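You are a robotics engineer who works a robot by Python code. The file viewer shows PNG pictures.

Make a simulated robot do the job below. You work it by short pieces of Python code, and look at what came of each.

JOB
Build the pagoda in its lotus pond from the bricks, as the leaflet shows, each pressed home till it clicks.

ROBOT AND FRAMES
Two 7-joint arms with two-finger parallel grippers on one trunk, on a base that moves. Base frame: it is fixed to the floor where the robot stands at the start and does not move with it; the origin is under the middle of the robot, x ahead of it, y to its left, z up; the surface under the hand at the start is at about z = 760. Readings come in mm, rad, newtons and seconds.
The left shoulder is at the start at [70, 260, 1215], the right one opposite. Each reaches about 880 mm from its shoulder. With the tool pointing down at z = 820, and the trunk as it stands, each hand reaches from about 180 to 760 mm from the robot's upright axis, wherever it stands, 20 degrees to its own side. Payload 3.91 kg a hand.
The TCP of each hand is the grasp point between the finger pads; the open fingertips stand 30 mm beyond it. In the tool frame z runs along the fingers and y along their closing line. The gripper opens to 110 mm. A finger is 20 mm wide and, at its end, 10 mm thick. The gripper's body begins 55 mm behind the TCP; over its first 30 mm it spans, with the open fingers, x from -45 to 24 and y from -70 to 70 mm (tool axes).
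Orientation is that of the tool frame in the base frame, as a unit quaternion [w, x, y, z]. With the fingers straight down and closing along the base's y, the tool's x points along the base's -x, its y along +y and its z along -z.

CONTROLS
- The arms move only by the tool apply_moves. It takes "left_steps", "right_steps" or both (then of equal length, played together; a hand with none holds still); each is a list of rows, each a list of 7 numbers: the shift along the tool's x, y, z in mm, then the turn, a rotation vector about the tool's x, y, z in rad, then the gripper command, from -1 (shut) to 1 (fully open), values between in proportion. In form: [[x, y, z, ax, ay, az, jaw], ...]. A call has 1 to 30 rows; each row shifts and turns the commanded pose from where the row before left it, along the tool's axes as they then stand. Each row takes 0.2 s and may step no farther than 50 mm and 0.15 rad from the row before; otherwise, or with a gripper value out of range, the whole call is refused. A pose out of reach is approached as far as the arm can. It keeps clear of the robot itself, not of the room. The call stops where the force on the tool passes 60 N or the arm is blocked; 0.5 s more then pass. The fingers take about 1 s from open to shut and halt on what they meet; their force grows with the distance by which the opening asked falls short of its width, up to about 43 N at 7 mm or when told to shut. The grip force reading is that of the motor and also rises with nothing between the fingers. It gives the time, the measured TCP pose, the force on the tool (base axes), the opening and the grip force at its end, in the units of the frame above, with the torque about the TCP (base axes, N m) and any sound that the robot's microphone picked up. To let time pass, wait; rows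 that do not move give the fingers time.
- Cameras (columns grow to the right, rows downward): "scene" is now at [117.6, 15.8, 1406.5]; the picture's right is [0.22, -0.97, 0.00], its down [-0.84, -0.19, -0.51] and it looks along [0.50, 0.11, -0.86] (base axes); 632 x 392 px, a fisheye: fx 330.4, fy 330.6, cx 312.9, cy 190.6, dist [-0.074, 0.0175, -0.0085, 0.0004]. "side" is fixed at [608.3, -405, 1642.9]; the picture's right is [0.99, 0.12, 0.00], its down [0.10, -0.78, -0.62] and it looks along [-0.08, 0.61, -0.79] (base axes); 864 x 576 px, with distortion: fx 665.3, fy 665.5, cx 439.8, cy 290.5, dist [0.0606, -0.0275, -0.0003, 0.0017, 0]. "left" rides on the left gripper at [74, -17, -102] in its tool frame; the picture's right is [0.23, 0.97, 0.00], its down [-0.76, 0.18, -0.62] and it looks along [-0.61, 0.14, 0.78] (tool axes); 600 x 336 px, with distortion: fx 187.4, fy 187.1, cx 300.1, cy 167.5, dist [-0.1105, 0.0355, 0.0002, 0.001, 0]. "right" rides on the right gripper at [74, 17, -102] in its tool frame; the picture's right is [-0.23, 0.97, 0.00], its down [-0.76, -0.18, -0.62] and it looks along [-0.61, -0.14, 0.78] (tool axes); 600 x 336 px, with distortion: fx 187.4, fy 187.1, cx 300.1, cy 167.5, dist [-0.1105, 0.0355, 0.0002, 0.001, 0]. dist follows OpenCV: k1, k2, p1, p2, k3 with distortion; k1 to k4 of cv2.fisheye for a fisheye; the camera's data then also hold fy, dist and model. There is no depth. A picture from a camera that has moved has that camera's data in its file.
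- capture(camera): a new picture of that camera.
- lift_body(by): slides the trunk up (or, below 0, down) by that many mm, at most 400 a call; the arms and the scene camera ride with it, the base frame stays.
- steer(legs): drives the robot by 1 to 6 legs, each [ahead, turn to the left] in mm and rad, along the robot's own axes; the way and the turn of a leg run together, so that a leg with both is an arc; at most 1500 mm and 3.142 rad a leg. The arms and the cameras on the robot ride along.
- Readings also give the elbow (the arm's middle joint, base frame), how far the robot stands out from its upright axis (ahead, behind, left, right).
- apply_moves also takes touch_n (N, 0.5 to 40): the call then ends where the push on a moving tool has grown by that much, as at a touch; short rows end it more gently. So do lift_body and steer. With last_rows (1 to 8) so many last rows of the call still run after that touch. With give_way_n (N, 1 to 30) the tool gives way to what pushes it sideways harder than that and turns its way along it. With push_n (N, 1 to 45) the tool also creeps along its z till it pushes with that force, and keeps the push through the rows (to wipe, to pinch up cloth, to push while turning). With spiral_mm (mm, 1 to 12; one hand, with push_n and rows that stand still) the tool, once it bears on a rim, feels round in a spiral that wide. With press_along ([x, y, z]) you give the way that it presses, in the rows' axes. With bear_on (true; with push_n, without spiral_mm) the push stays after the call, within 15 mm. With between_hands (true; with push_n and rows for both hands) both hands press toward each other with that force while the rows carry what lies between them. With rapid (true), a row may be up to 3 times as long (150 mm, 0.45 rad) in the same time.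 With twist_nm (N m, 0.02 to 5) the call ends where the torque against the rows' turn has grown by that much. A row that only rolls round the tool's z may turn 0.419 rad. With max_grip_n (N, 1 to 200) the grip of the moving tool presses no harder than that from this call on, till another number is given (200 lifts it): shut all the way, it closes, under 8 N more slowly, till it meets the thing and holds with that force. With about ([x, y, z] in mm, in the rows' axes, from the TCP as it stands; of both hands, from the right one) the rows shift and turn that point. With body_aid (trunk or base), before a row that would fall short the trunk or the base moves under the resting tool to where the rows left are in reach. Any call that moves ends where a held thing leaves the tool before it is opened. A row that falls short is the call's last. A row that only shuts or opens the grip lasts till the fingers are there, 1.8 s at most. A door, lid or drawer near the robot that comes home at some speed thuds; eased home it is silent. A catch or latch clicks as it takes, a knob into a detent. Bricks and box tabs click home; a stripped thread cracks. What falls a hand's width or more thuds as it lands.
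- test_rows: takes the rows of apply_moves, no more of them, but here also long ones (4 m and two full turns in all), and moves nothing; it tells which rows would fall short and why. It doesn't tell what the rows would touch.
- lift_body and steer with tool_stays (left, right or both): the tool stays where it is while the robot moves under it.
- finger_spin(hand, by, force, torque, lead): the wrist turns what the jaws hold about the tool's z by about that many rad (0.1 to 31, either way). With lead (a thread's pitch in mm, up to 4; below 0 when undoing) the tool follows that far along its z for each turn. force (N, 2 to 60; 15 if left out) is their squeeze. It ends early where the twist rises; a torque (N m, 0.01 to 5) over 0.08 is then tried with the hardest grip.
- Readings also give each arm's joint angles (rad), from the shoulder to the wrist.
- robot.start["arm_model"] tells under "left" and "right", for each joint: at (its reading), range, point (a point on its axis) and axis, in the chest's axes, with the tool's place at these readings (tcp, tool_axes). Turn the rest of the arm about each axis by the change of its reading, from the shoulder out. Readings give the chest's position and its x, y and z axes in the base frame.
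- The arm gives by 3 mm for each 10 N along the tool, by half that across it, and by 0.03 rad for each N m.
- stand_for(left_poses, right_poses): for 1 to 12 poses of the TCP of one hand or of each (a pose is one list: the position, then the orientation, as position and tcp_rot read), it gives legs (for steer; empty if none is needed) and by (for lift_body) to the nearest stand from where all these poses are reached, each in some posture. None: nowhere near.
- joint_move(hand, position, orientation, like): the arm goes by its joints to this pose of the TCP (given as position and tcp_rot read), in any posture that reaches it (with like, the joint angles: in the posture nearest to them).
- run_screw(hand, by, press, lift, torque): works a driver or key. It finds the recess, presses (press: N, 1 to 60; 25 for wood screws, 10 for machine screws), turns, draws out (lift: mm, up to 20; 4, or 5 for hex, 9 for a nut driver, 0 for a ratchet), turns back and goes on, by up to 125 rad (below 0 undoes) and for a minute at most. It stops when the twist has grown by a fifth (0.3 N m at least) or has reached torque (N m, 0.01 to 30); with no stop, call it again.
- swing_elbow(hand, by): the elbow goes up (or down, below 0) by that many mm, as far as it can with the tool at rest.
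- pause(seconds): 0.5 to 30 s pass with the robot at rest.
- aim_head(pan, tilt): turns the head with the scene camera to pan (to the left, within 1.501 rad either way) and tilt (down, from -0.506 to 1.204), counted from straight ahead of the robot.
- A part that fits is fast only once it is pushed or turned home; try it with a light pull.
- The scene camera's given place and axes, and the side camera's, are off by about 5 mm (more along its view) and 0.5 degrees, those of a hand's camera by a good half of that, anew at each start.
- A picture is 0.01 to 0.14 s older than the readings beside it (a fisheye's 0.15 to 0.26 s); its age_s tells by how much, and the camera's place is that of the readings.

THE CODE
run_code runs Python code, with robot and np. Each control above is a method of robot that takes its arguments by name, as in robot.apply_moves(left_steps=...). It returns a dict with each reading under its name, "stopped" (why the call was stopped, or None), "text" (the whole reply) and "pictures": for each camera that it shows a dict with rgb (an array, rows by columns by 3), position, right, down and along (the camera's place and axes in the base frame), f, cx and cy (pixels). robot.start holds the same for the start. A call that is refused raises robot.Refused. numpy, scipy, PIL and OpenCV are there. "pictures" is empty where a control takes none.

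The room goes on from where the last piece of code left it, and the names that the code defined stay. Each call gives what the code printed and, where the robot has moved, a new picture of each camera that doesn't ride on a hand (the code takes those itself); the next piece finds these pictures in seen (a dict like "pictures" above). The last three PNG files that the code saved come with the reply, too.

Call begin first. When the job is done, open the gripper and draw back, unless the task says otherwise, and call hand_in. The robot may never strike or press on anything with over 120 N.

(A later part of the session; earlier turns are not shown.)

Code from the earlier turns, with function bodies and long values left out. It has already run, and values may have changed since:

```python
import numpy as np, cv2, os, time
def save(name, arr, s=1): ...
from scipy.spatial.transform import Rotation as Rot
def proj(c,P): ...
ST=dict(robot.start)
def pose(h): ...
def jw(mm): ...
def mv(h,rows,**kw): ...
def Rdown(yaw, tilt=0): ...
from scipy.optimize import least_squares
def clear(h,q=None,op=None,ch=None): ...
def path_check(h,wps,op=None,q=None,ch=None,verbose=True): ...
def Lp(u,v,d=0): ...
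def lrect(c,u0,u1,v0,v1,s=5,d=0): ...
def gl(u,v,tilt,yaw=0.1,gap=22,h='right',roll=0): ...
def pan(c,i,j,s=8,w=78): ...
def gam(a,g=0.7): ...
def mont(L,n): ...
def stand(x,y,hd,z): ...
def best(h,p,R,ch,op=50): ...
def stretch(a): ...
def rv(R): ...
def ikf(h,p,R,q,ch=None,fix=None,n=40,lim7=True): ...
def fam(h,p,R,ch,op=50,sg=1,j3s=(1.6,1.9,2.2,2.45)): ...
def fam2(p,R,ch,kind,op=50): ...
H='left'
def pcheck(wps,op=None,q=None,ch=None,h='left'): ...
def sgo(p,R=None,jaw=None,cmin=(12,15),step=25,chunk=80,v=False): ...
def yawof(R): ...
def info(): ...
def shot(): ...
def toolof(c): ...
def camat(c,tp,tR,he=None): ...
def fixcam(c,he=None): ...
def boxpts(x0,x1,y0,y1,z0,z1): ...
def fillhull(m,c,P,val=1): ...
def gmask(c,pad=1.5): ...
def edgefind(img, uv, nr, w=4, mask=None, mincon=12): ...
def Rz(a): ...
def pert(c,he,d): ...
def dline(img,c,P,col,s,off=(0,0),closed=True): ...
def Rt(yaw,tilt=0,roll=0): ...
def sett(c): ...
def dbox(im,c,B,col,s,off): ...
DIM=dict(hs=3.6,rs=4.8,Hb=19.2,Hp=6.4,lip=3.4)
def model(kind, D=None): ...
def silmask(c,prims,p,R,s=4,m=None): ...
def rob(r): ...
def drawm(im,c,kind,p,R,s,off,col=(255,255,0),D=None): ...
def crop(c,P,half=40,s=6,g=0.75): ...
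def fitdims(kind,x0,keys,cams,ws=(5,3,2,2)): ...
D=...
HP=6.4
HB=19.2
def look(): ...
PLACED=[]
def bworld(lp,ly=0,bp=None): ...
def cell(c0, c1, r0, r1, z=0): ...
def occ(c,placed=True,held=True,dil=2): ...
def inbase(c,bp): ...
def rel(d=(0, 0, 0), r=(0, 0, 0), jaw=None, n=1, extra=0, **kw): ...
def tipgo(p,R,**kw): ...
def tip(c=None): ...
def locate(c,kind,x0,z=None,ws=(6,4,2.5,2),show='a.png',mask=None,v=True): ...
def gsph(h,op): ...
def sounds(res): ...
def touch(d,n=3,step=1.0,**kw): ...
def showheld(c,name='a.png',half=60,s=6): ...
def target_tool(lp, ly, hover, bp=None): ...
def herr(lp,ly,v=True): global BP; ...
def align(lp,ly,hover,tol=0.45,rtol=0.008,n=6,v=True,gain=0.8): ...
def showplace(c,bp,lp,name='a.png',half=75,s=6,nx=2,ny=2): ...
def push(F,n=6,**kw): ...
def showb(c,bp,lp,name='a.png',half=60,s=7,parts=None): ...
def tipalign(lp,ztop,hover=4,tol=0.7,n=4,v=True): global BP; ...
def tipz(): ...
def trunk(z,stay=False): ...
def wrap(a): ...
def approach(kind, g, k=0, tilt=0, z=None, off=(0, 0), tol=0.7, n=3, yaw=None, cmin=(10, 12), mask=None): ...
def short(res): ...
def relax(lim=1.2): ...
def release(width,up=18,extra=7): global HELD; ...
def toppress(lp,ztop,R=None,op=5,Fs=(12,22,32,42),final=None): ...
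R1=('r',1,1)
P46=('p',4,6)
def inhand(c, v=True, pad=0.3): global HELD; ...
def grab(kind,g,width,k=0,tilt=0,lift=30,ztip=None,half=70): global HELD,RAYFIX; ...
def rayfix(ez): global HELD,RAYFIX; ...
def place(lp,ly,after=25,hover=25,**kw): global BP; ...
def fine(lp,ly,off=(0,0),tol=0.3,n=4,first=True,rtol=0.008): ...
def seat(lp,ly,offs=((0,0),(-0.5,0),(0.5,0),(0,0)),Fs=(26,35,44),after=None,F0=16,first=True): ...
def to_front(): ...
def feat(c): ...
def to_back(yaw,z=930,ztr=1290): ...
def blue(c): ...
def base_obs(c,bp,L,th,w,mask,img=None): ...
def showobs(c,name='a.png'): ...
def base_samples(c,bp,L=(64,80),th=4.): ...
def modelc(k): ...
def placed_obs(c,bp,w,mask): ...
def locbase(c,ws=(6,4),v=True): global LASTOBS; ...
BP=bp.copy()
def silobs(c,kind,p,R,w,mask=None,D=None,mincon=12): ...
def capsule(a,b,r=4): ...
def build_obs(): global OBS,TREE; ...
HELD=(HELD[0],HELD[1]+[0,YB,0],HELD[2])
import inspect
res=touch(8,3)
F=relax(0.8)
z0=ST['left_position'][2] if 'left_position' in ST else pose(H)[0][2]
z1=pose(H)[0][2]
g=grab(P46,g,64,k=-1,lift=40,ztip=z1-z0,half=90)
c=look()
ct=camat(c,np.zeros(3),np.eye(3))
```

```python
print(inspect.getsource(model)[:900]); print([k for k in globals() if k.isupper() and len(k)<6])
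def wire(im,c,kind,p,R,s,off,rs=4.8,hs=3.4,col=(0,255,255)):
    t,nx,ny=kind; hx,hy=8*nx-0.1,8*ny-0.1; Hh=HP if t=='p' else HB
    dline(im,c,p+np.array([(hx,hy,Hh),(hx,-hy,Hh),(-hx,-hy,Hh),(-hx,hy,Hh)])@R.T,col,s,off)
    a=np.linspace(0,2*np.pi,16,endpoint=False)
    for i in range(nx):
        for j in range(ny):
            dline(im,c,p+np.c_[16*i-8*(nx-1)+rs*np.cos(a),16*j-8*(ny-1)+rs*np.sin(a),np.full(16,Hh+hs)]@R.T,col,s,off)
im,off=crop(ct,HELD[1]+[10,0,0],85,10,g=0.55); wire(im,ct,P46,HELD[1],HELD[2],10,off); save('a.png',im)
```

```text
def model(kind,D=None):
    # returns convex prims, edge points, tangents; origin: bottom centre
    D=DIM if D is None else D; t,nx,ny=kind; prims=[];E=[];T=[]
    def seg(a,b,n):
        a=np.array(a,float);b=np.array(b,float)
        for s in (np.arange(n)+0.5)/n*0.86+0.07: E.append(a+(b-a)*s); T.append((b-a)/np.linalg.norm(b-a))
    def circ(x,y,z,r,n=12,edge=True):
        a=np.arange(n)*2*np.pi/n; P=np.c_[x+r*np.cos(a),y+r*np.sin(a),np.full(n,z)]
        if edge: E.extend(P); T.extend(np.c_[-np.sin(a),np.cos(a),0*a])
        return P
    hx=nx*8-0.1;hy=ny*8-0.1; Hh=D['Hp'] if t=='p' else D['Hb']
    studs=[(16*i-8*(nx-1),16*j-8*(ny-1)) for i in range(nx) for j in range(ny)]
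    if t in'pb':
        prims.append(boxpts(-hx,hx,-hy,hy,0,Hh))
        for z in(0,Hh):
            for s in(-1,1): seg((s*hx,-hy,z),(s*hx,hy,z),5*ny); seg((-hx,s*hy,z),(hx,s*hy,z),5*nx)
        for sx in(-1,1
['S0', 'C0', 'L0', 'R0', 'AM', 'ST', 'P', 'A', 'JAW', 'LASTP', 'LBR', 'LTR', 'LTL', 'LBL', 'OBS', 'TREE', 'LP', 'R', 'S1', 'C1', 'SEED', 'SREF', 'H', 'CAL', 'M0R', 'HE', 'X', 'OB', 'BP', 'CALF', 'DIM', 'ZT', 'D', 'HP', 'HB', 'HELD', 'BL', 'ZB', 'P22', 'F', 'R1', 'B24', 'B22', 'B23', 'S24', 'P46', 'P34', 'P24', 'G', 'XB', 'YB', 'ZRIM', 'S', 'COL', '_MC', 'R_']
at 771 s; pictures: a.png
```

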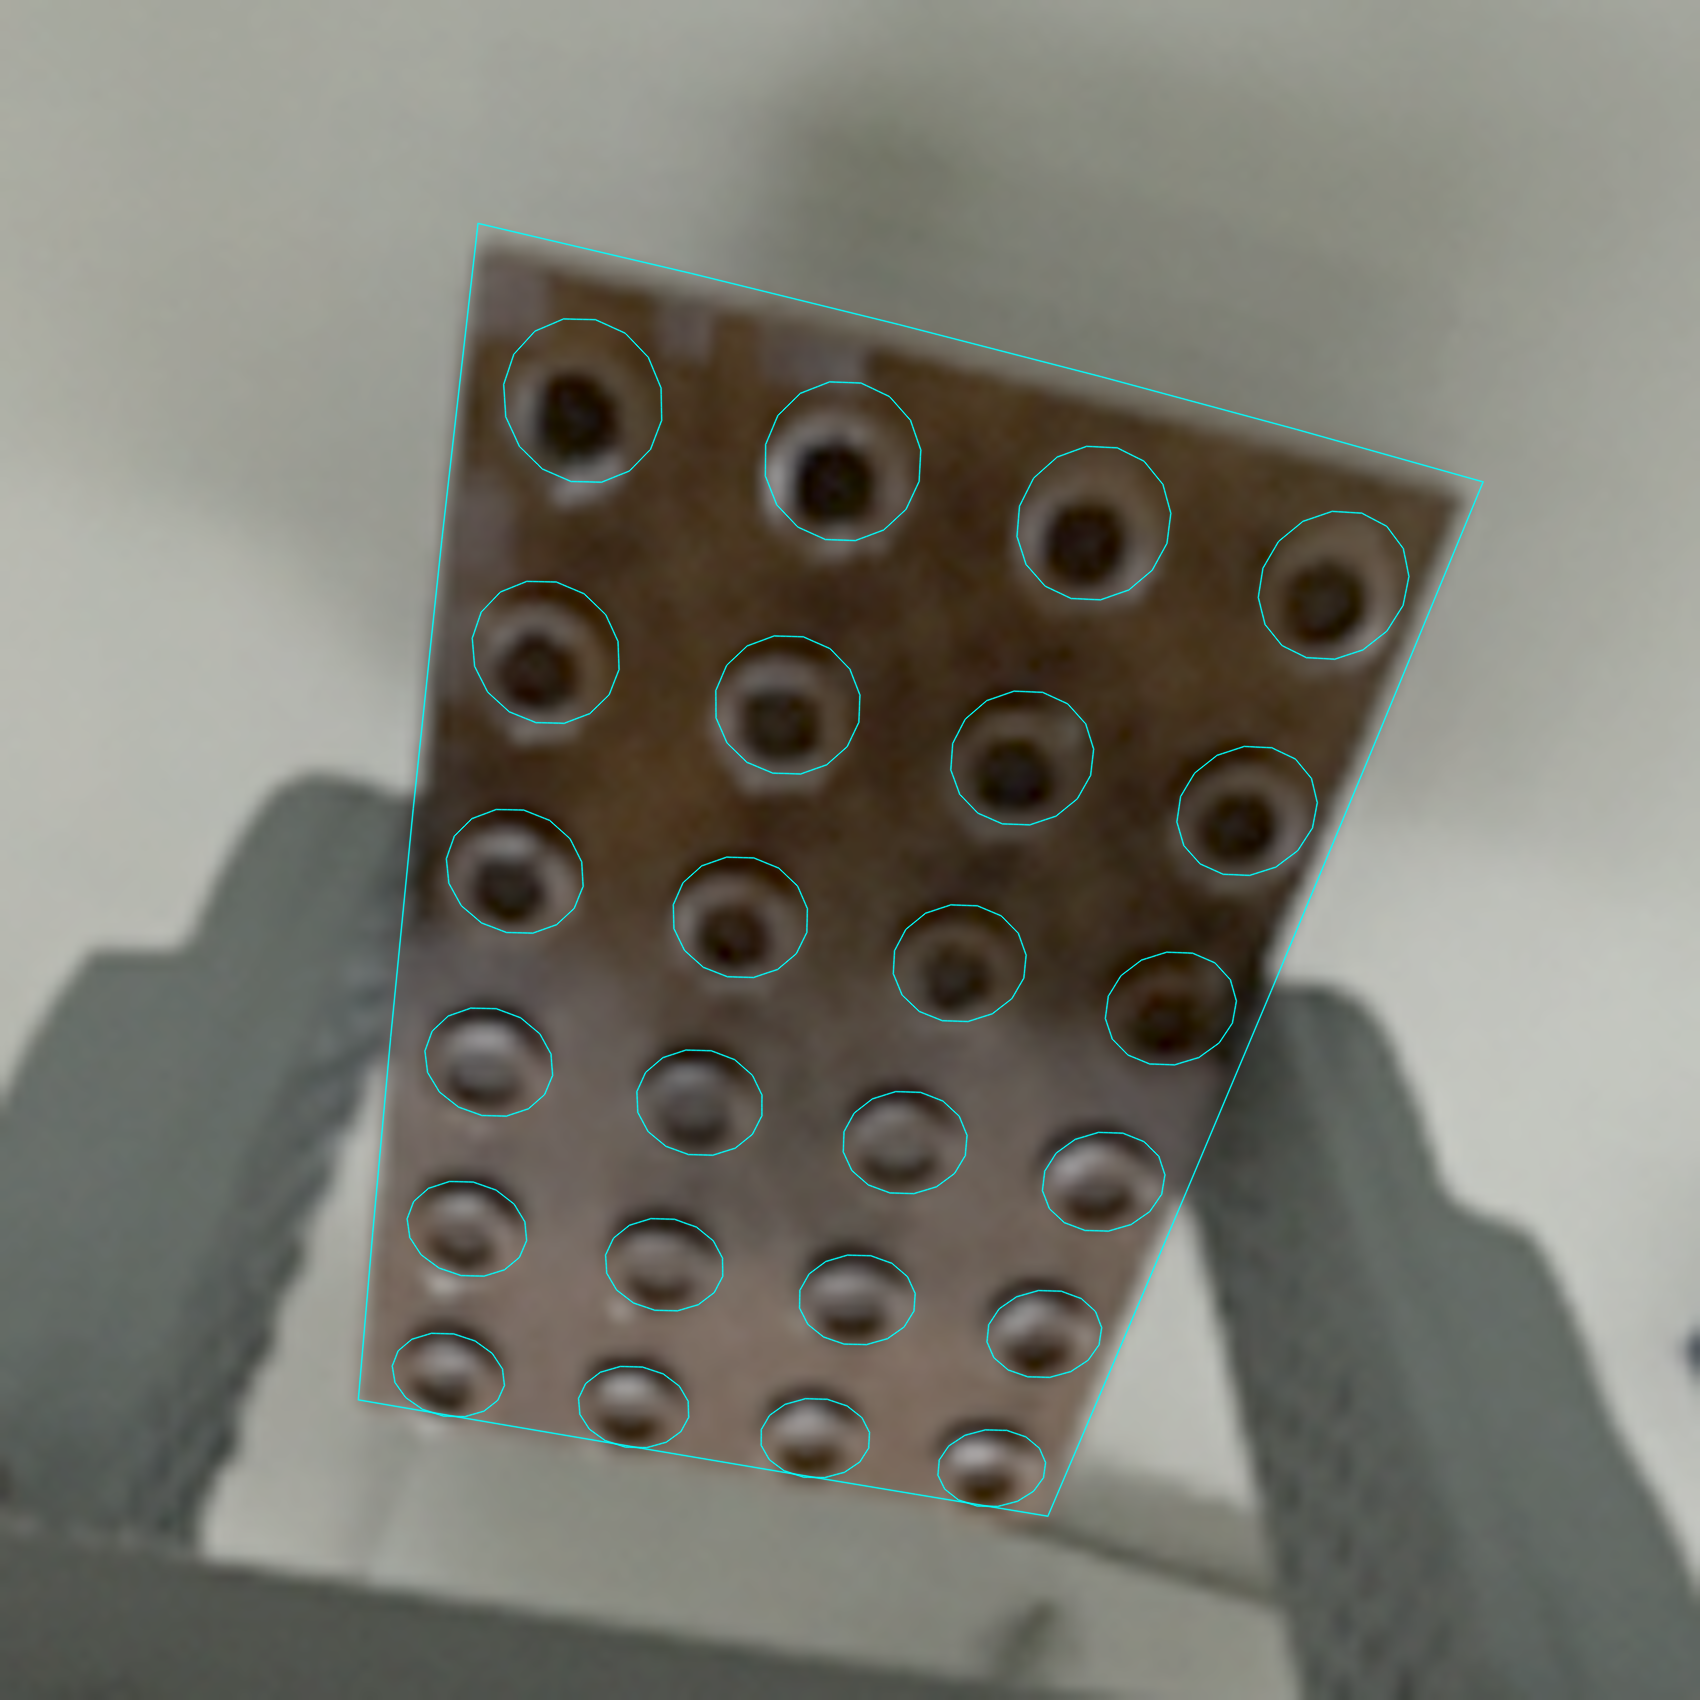

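```python
print(DIM)
def topfit(c,v=True,sz=0.8,sp=0.004,shrink=None):
    kind,p0,R0_=HELD; t,nx,ny=kind; hx,hy=8*nx-0.1,8*ny-0.1; Hh=HP if t=='p' else HB
    ct=camat(c,np.zeros(3),np.eye(3)); m=gmask(c,0.5)
    E=[];T=[];sd=[]
    for j,(a,b) in enumerate([((hx,-hy),(hx,hy)),((hx,hy),(-hx,hy)),((-hx,hy),(-hx,-hy)),((-hx,-hy),(hx,-hy))]):
        a=np.r_[a,Hh];b=np.r_[b,Hh];L=np.linalg.norm(b-a)
        for s in np.arange(3,L-2.9,1.5): E.append(a+(b-a)*s/L);T.append((b-a)/L);sd.append(j)
    E=np.array(E);T=np.array(T);sd=np.array(sd)
    def PR(y): return p0+[y[0],y[1],y[2]],Rot.from_rotvec([0,y[3],y[4]]).as_matrix()@R0_
    x=np.zeros(6)
    for w in(3.5,2.5,2):
        p,R=PR(x); uv=proj(ct,p+E@R.T); d=proj(ct,p+(E+T)@R.T)-uv; d/=np.linalg.norm(d,axis=1)[:,None]; nr=np.c_[-d[:,1],d[:,0]]
        cen=proj(ct,p+R@[0,0,Hh])[0]; nr[((uv-cen)*nr).sum(1)<0]*=-1
        off,ok=edgefind(c['rgb'],uv,nr,w,m,20)
        al=np.abs((E*T).sum(1)+8*(np.where(np.abs(T[:,0])>.5,nx,ny)%2)); gap=np.abs((al+8)%16-8)<3.1
        ok&=(nr[:,1]<0.6)|gap
        U=(uv+nr*off[:,None])[ok]; N=nr[ok]; EE=E[ok]
        def f(y):
            p,R=PR(y); return np.r_[rob((((proj(ct,p+EE@R.T)-U)*N).sum(1)-y[5])/0.3)*0.5,y[0]/3,y[1]/0.5,y[2]/sz,y[3]/sp,y[4]/0.01,(y[5]-0.1)/0.2]
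        s=least_squares(f,x,x_scale=[1,1,1,.01,.01,1]); x=s.x
    p,R=PR(x); rr=((proj(ct,p+EE@R.T)-U)*N).sum(1)
    sdv=np.sqrt(np.diag(np.linalg.inv(s.jac.T@s.jac)))
    if v: print('topfit p',p,'dpitch %.4f dyaw %.4f bias %.2f'%tuple(x[3:]),'sd',sdv[:3],[(int((sd[ok]==j).sum()),round(float(np.median(rr[sd[ok]==j])),2)) for j in range(4) if (sd[ok]==j).any()])
    return p,R
p_,R_n=topfit(c); p2,R2=topfit(c,sz=0.1); p3,R3=topfit(c,sz=3,sp=0.02)
im,off=crop(ct,HELD[1]+[10,0,0],85,8,g=0.55); wire(im,ct,P46,p_,R_n,8,off); save('a.png',im)
```

```text
{'hs': 4.1, 'rs': 4.8, 'Hb': 19.0, 'Hp': 6.2, 'lip': 3.4, 'rr': 7.5}
topfit p [ 0.03 -0.02 32.42] dpitch -0.0042 dyaw -0.0003 bias 0.22 sd [0.2  0.08 0.45] [(36, 0.29), (39, 0.14), (30, 0.3), (12, -0.03)]
topfit p [ 0.19 -0.06 31.98] dpitch -0.0041 dyaw -0.0002 bias 0.35 sd [0.09 0.07 0.1 ] [(36, 0.42), (39, 0.32), (29, 0.45), (12, 0.17)]
topfit p [-0.11 -0.   32.64] dpitch -0.0098 dyaw 0.0002 bias 0.16 sd [0.23 0.08 0.53] [(36, 0.19), (39, 0.12), (30, 0.21), (12, 0.09)]
at 771 s; pictures: a.png
```

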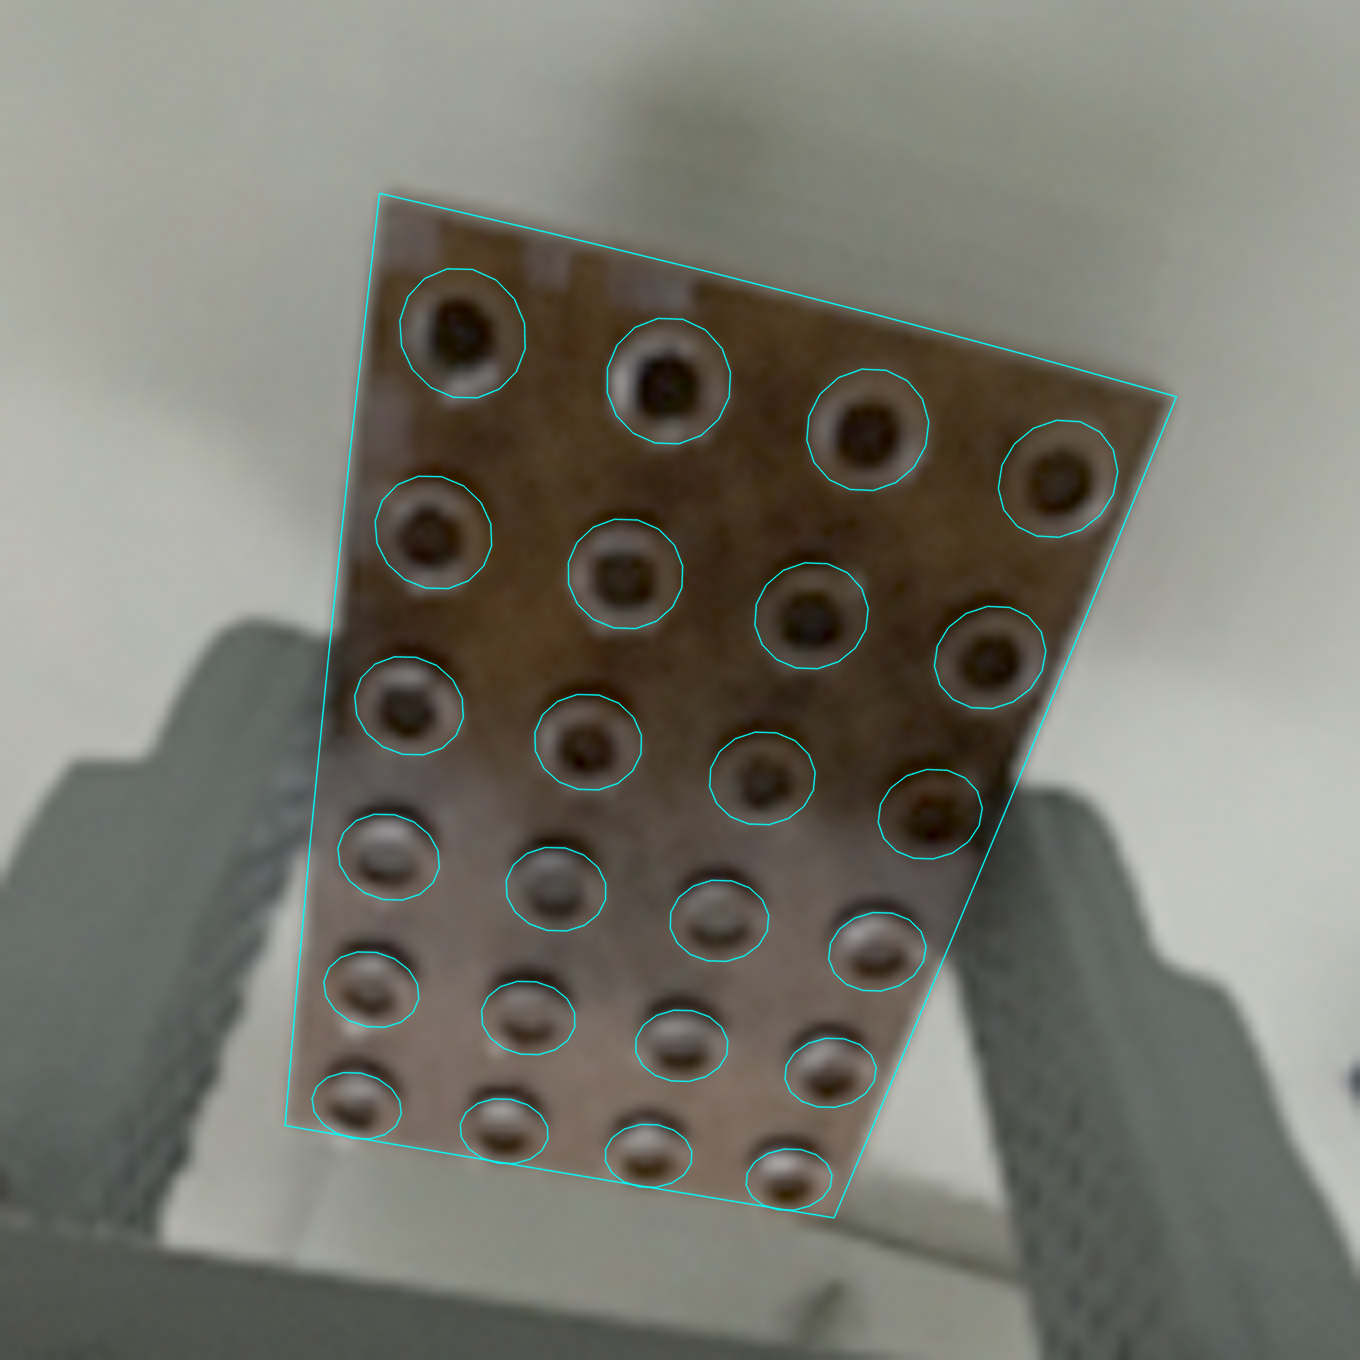

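```python
TOPONLY=False
HELD=(P46,np.array([0.12,0.1,32.1]),R_n)
lp=cell(2,7,2,5,3*HB); ly=-np.pi; print(lp)
rel((0,0,70),n=3)
p,R=target_tool(lp,ly,45); print(p,yawof(R))
sgo((655,260,905),Rdown(-3.7)); sgo(p,R,v=True)
c,bp=locbase(look(),ws=(7,5,3,2)); showobs(c); print(bp-BP)
```

```text
[ 0.   0.  57.6]
[671.17 162.32 900.24] 1.6344456390197837
pos [669.8, 162.3, 901.1] yaw 1.632 clear (76, 81) q [1.36, 1.03, -1.72, 1.5, -1.24, -0.08, -2.07] F [0.2, 1.6, 0.6] op 62.6 chestz 1295.9
base [670.17 162.13] yaw 0.0630 dz 0.16 n [15, 8, 0, 17] 27 res 0.14 0.15 sd [0.19 0.16]
[-0.91 -0.12  0.   -0.  ]
at 777 s; pictures: scene, side, a.png
```

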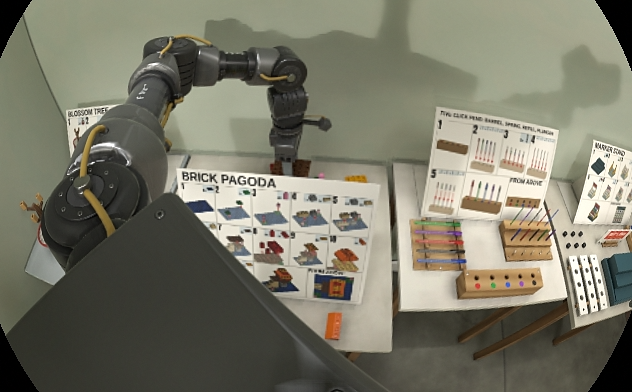

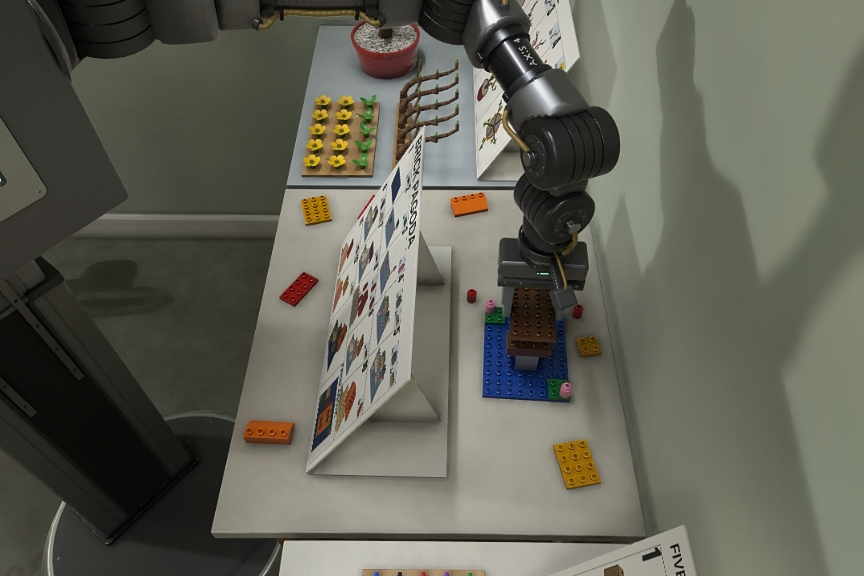

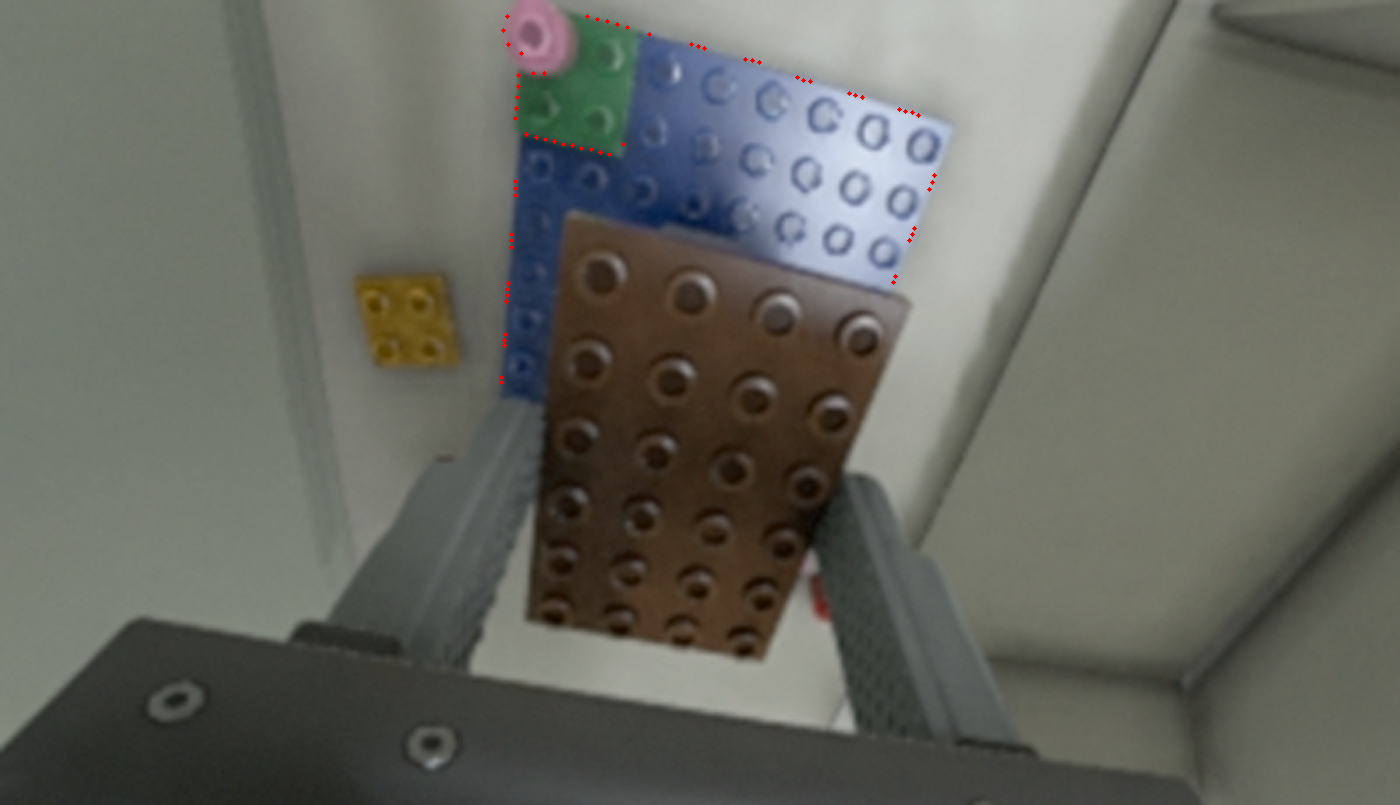

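```python
ck=place(lp,ly,after=None,hover=22); print(ck)
```

```text
pos [671.2, 161.7, 876.2] yaw 1.632 clear (74, 78) q [1.31, 1.01, -1.73, 1.45, -1.18, -0.09, -2.1] F [-0.4, -0.4, -1.0] op 62.6 chestz 1296.4
base [670.59 161.31] yaw 0.0637 dz 0.40 n [13, 6, 0, 17] 23 res 0.15 0.12 sd [0.18 0.14]
base [670.55 161.31] yaw 0.0639 dz 0.34 n [13, 6, 0, 17] 23 res 0.16 0.15 sd [0.18 0.14]
   err [ 0.92  0.12 21.16] rot mrad [-2.6  1.3 -2.4]
   touch err [0.64 0.14 5.02] tool [-0.1  -0.65] [5.8 3.5 7.6]
   touch err [0.34 0.62 5.12] tool [-0.6  -0.37] [-2.3  2.2 -1.5]
   touch err [ 0.12 -0.73  4.57] tool [ 0.74 -0.07] [-0.9  2.   1.6]
   touch err [ 0.12 -0.78  4.46] tool [ 0.78 -0.07] [-0.1  1.5  2.8]
   touch err [ 0.21 -0.72  4.52] tool [ 0.73 -0.17] [-1.   1.7  3.8]
try (0, 0) F [0.1, 2.8, 15.8] T [0.15, 0.05, -0.07] []  err [ 0.21 -0.78  3.96] tool [ 0.79 -0.16] [ 3.9 -1.8  4.5]
   touch err [ 0.29 -0.68  3.96] tool [ 0.7  -0.24] [2.1 0.3 4.4]
   touch err [ 0.18 -0.58  3.92] tool [ 0.59 -0.15] [ 0.4 -0.9  3.9]
   touch err [ 0.21 -0.56  3.77] tool [ 0.57 -0.18] [ 0.  -0.5  4.2]
try (-0.5, 0) F [0.0, 0.9, 15.6] T [0.1, 0.06, -0.06] []  err [ 0.05 -0.63  3.72] tool [ 0.63 -0.02] [ 0.7 -3.2  4.2]
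   touch err [ 0.15 -0.62  3.92] tool [ 0.63 -0.11] [-0.1 -1.6  3.7]
try (0.5, 0) F [-0.9, 2.6, 16.1] T [0.09, 0.07, -0.06] []  err [ 0.08 -0.64  3.79] tool [ 0.65 -0.04] [ 0.3 -3.4  3.8]
   touch err [ 0.15 -0.61  3.86] tool [ 0.61 -0.12] [ 0.  -1.5  4.1]
   touch err [ 0.14 -0.63  3.9 ] tool [ 0.64 -0.11] [ 0.  -1.6  3.8]
   touch err [ 0.16 -0.64  3.86] tool [ 0.64 -0.12] [-0.2 -0.3  4.1]
try (0, 0) F [1.1, 2.5, 15.8] T [0.11, 0.02, -0.05] []  err [ 0.15 -0.7   3.88] tool [ 0.71 -0.11] [ 1.8 -3.4  4.5]
not entering
False
at 826 s; pictures: scene, side, b.png, a.png
```

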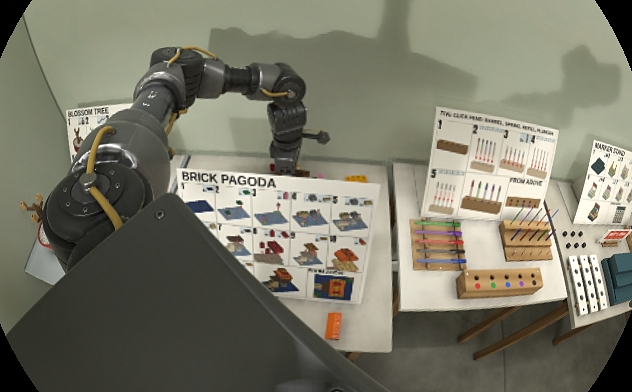

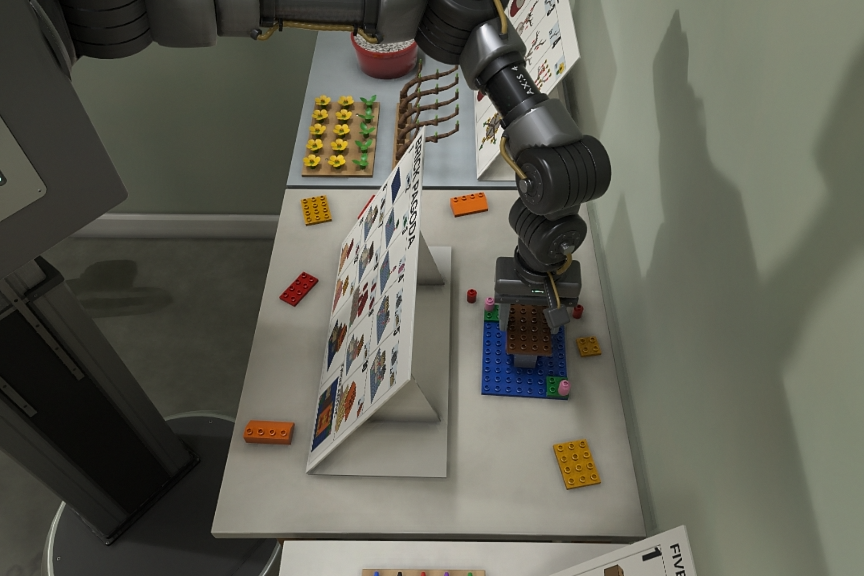

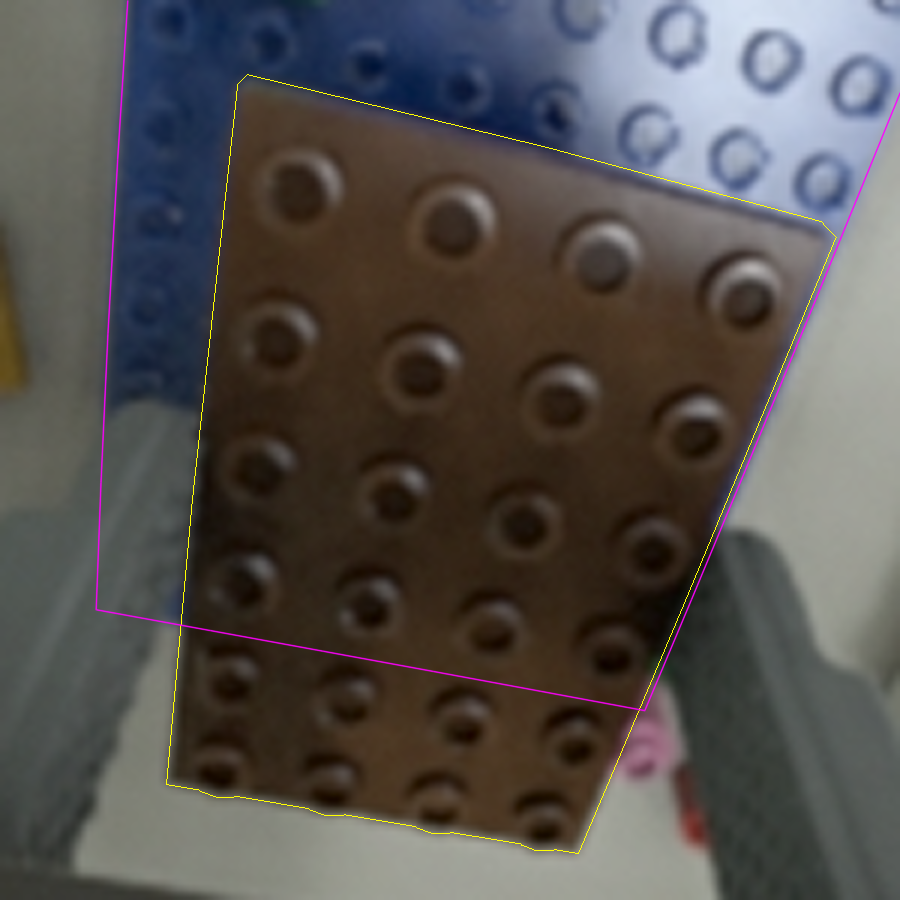

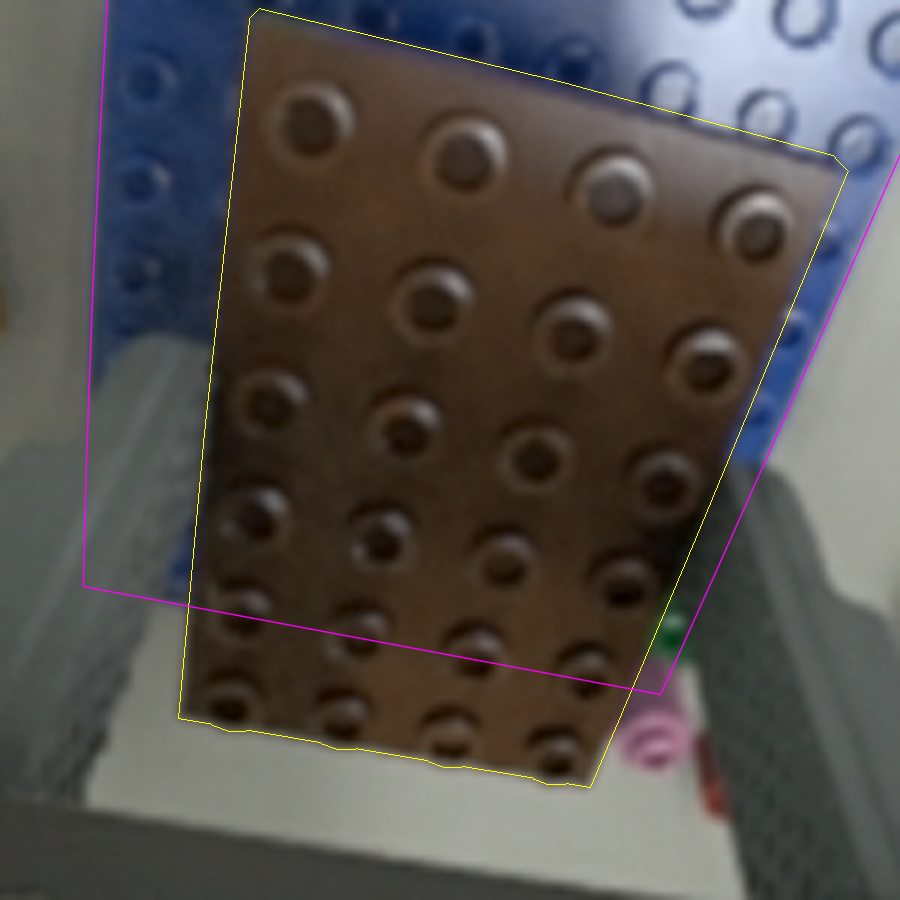

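```python
for F in (26,35,44):
    res=push(F,7); e,er,c,bp=herr(lp,ly,False); ck='click' in res['text']
    print(F,short(res),'err',e,(er*1000).round(1)); topfit(look())
    if ck: break
showplace(c,bp,lp); print(BP)
```

```text
26 F [-0.8, 3.1, 24.8] T [0.08, 0.04, -0.05] []  err [ 0.25 -0.71  3.48] [-0.9 -5.5  4.6]
topfit p [ 0.94  0.02 32.08] dpitch -0.0041 dyaw -0.0007 bias 0.17 sd [0.19 0.09 0.48] [(38, 0.34), (39, 0.11), (30, 0.26), (12, -0.59)]
35 F [0.3, 3.7, 36.5] T [0.08, 0.14, -0.08] ['heard: click']  err [ 0.23 -0.82 -1.21] [-1.3 -6.3  5.3]
topfit p [ 0.59  0.06 31.05] dpitch -0.0038 dyaw -0.0009 bias -0.02 sd [0.19 0.08 0.47] [(36, 0.06), (39, -0.08), (30, 0.02), (12, -0.91)]
[669.22 165.29 765.54   0.06]
at 830 s; pictures: scene, side, a.png
```

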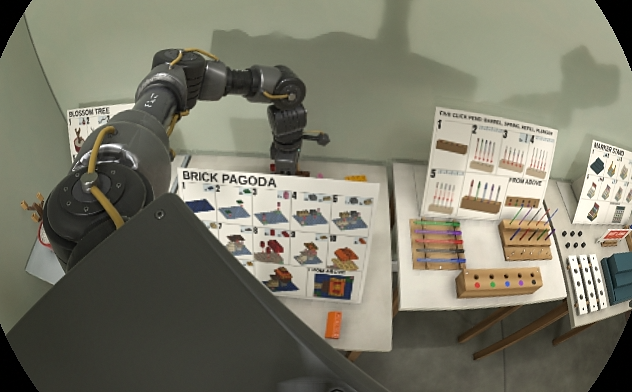

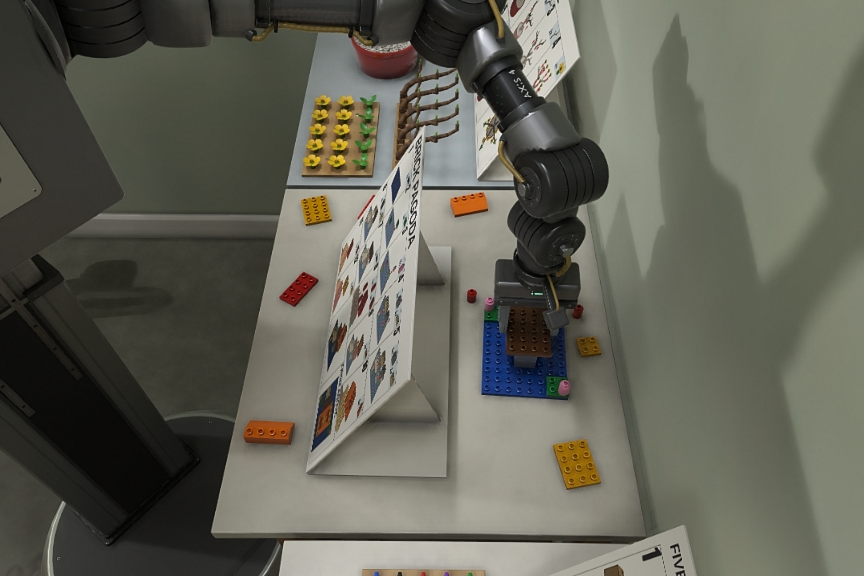

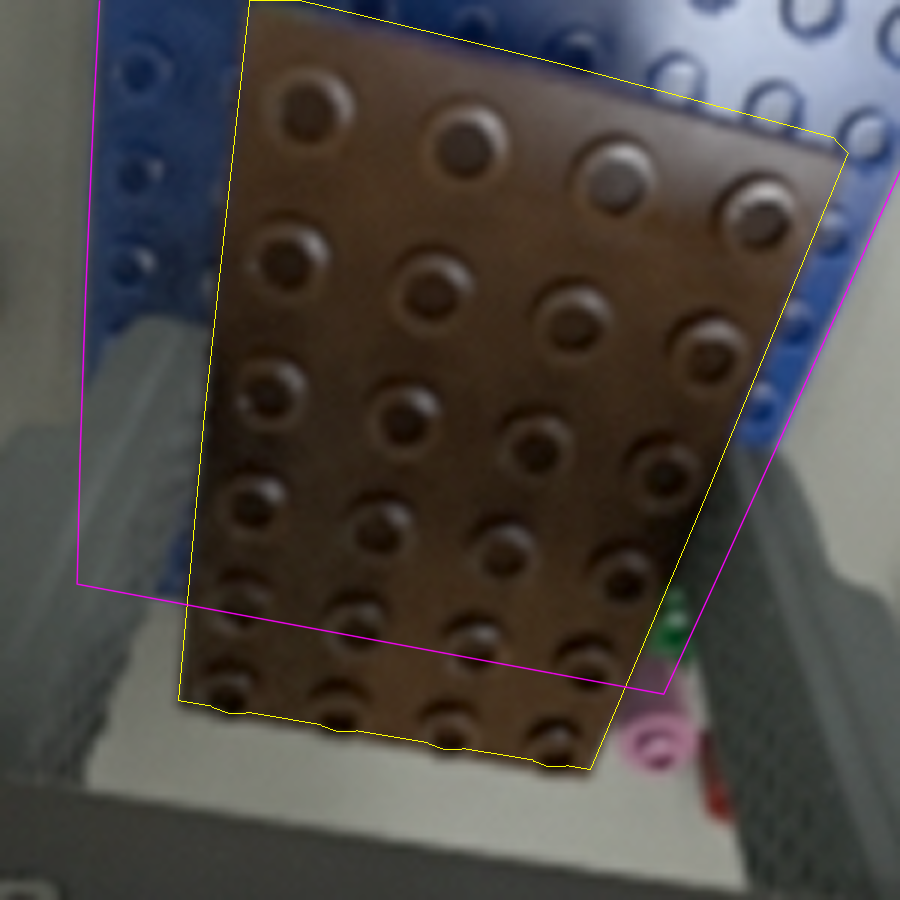

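```python
release(64,up=35); PLACED.append(('brownplate',P46,lp,0))
c,bp=locbase(look()); showobs(c,'b.png'); BP=bp.copy()
print(pcheck([((590,262,900),Rdown(-3.0)),((579,259,800),Rdown(-3.0))],40))
print(pcheck([((590,262,900),Rdown(-4.63)),((579,259,800),Rdown(-4.63))],40))
print(pcheck([((590,262,900),Rdown(-3.7)),((579,259,800),Rdown(-3.7))],40))
```

```text
release [-0.14 -0.04  0.27] F [0.0, 0.0, 0.4] T [0.0, -0.01, -0.02] [] 
up F [0.1, 1.0, -0.2] T [-0.01, 0.0, 0.01] [] 
base [669.04 166.76] yaw 0.0572 dz 0.40 n [14, 20, 2, 16] 123 res 0.19 0.15 sd [0.11 0.15]
[([50, 63], 0.1, [1.16, 1.36, -1.57, 1.84, -1.21, -0.18, -0.43]), ([32, 35], 0.0, [0.97, 1.24, -1.66, 1.67, -0.93, -0.24, -0.53])]
[([33, 63], 0.0, [1.27, 1.35, -1.7, 1.84, -1.18, -0.17, -2.06]), ([11, 34], 0.0, [1.06, 1.23, -1.79, 1.67, -0.89, -0.23, -2.14])]
[([48, 63], 0.0, [1.21, 1.36, -1.62, 1.84, -1.2, -0.18, -1.13]), ([32, 35], 0.0, [1.01, 1.24, -1.71, 1.67, -0.91, -0.24, -1.22])]
at 837 s; pictures: scene, side, b.png
```

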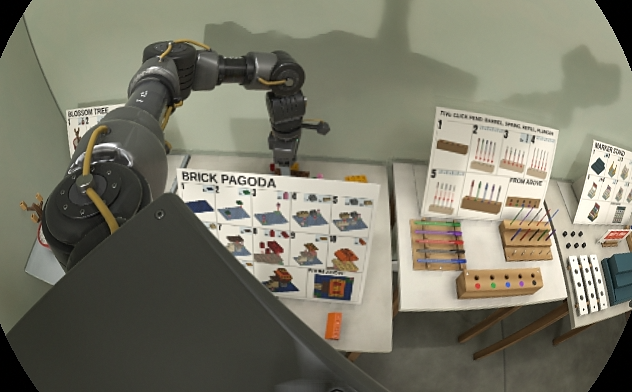

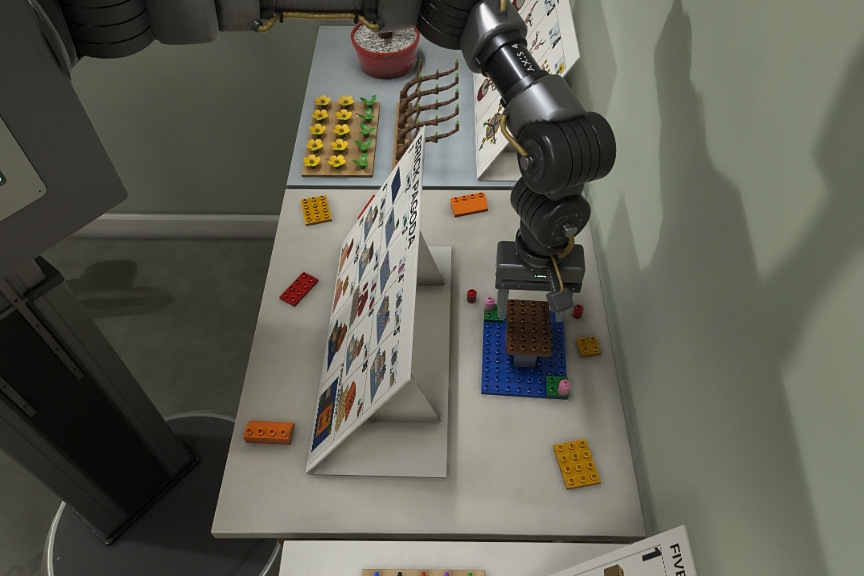

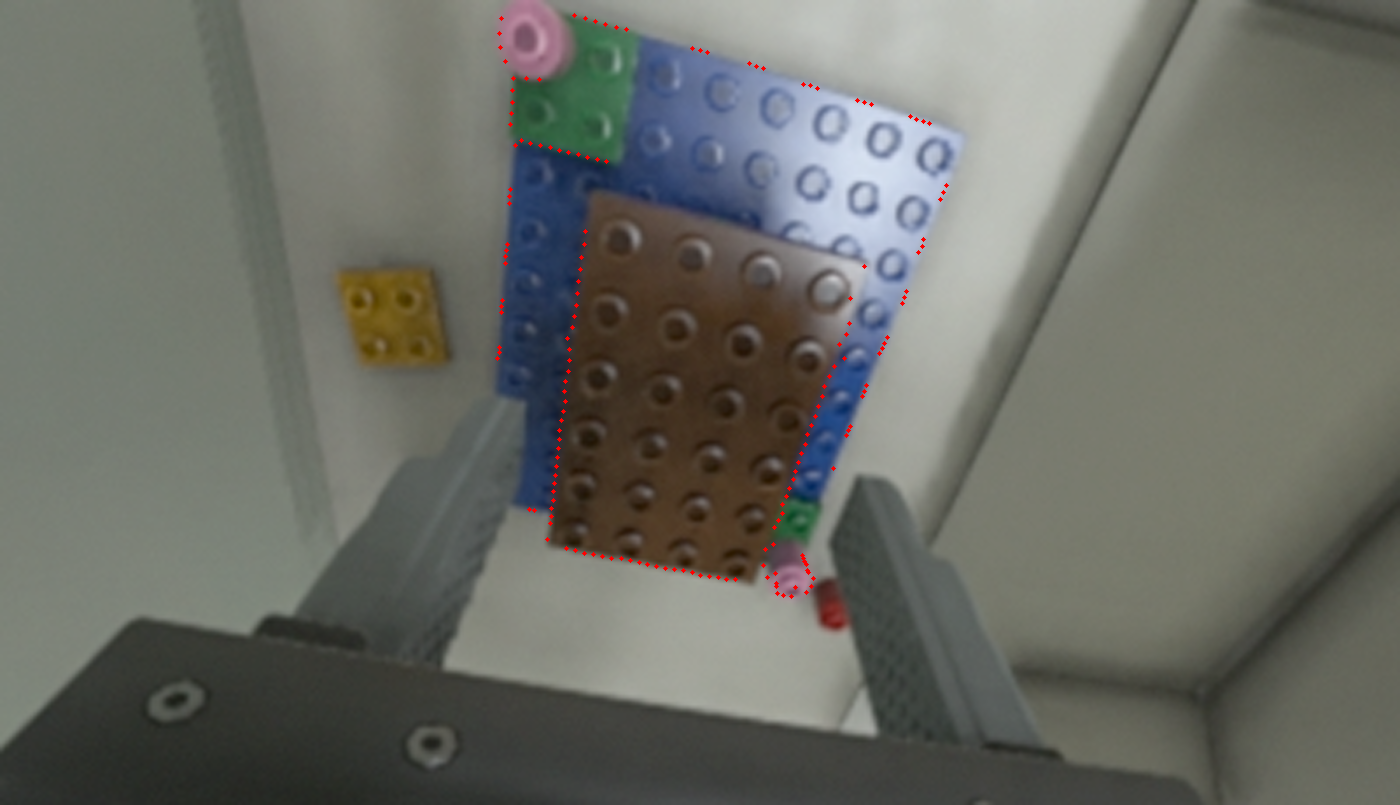

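```python
sgo((660,180,915),Rdown(-4.2),jaw=jw(40))
sgo((590,260,890),Rdown(-3.7),v=True)
c=look(); g=locate(c,R1,(579,259,0),show='a.png',ws=(8,6,4,2.5,2))
g,c=approach(R1,g,yaw=-3.7,z=34); g=locate(c,R1,g,show='b.png'); info()
```

```text
pos [591.2, 259.9, 890.2] yaw 2.589 clear (53, 58) q [1.16, 1.34, -1.59, 1.82, -1.18, -0.19, -1.14] F [-0.4, 0.1, 0.9] op 39.6 chestz 1296.1
part [578.48, 256.432, 0.0] n 69 res 0.31
approach: part [577.538, 256.93, 0.0] tip [577.6 257.  793.7]
part [577.535, 256.916, -0.0] n 68 res 0.23
pos [578.3, 256.8, 823.1] yaw 2.580 clear (36, 32) q [1.04, 1.27, -1.69, 1.73, -0.98, -0.24, -1.19] F [-0.2, 0.3, 0.0] op 39.6 chestz 1296.2
at 842 s; pictures: scene, side, a.png, b.png
```

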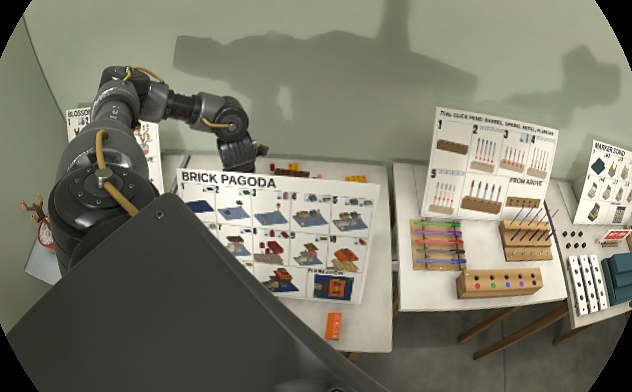

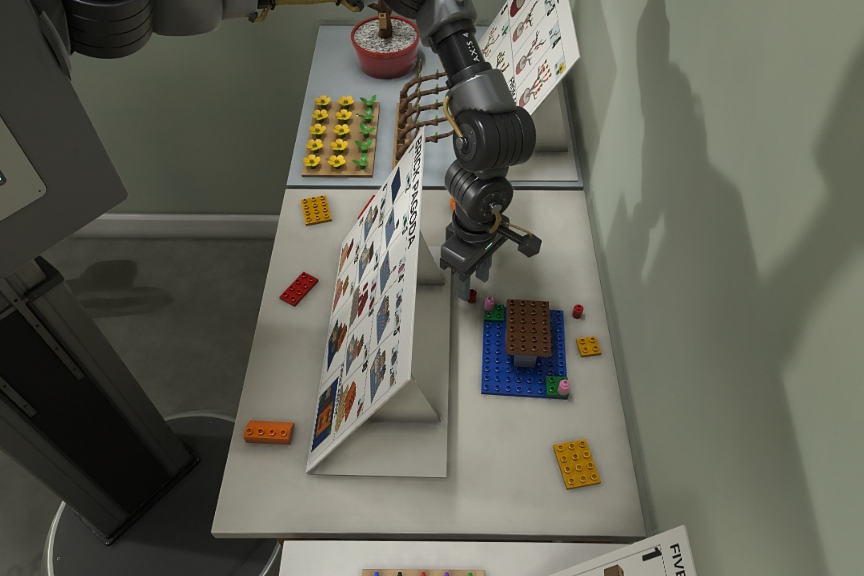

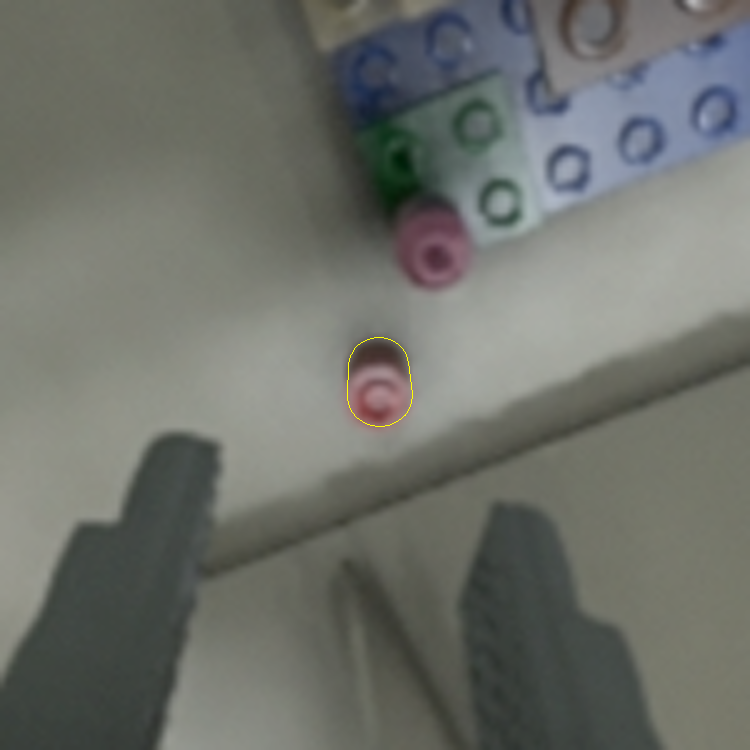

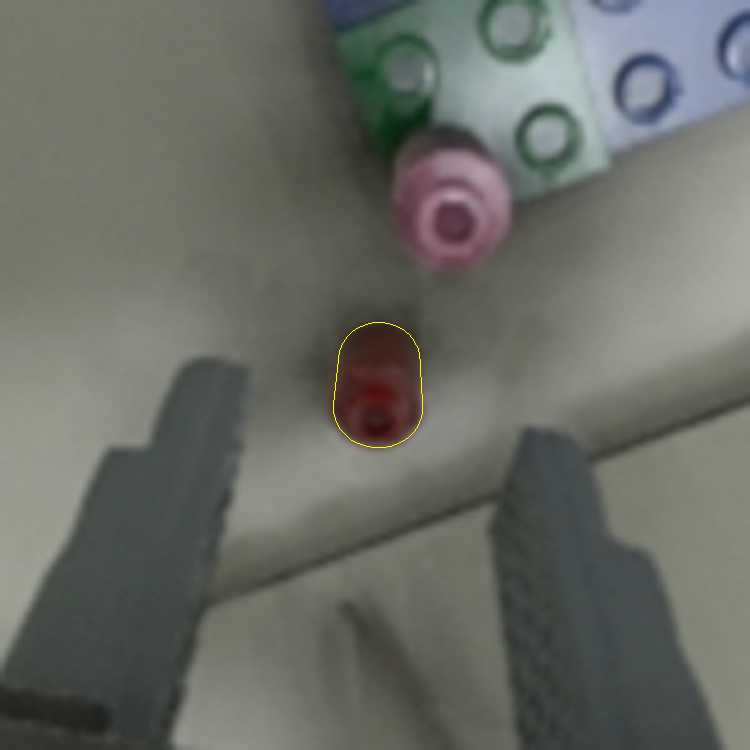

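```python
mv(H,[[0,0,0,0,0,0,jw(30)]]*2)
g,c=approach(R1,g,yaw=-3.7,z=7.5)
g=grab(R1,g,16,k=0,lift=45,half=45); print(HELD)
```

```text
approach: part [578.257, 256.835, 0.0] tip [578.2 256.9 767.7]
opening 14.1 grip 43.0 F [0.6, 0.0, 0.3]
in hand [-0.15  0.14 37.73] rot dev [-0.1  0.1  0. ]
lifted: opening 14.1 F [-0.6, 0.6, 0.9] None
in hand refit [-0.26 -0.1   0.  ] n 16 near 7 0.18 far 8 0.23
(('r', 1, 1), array([-0.26,  0.15, 37.73]), array([[-1.,  0., -0.],
       [ 0.,  1.,  0.],
       [ 0.,  0., -1.]]))
at 848 s; pictures: scene, side, a.png
```

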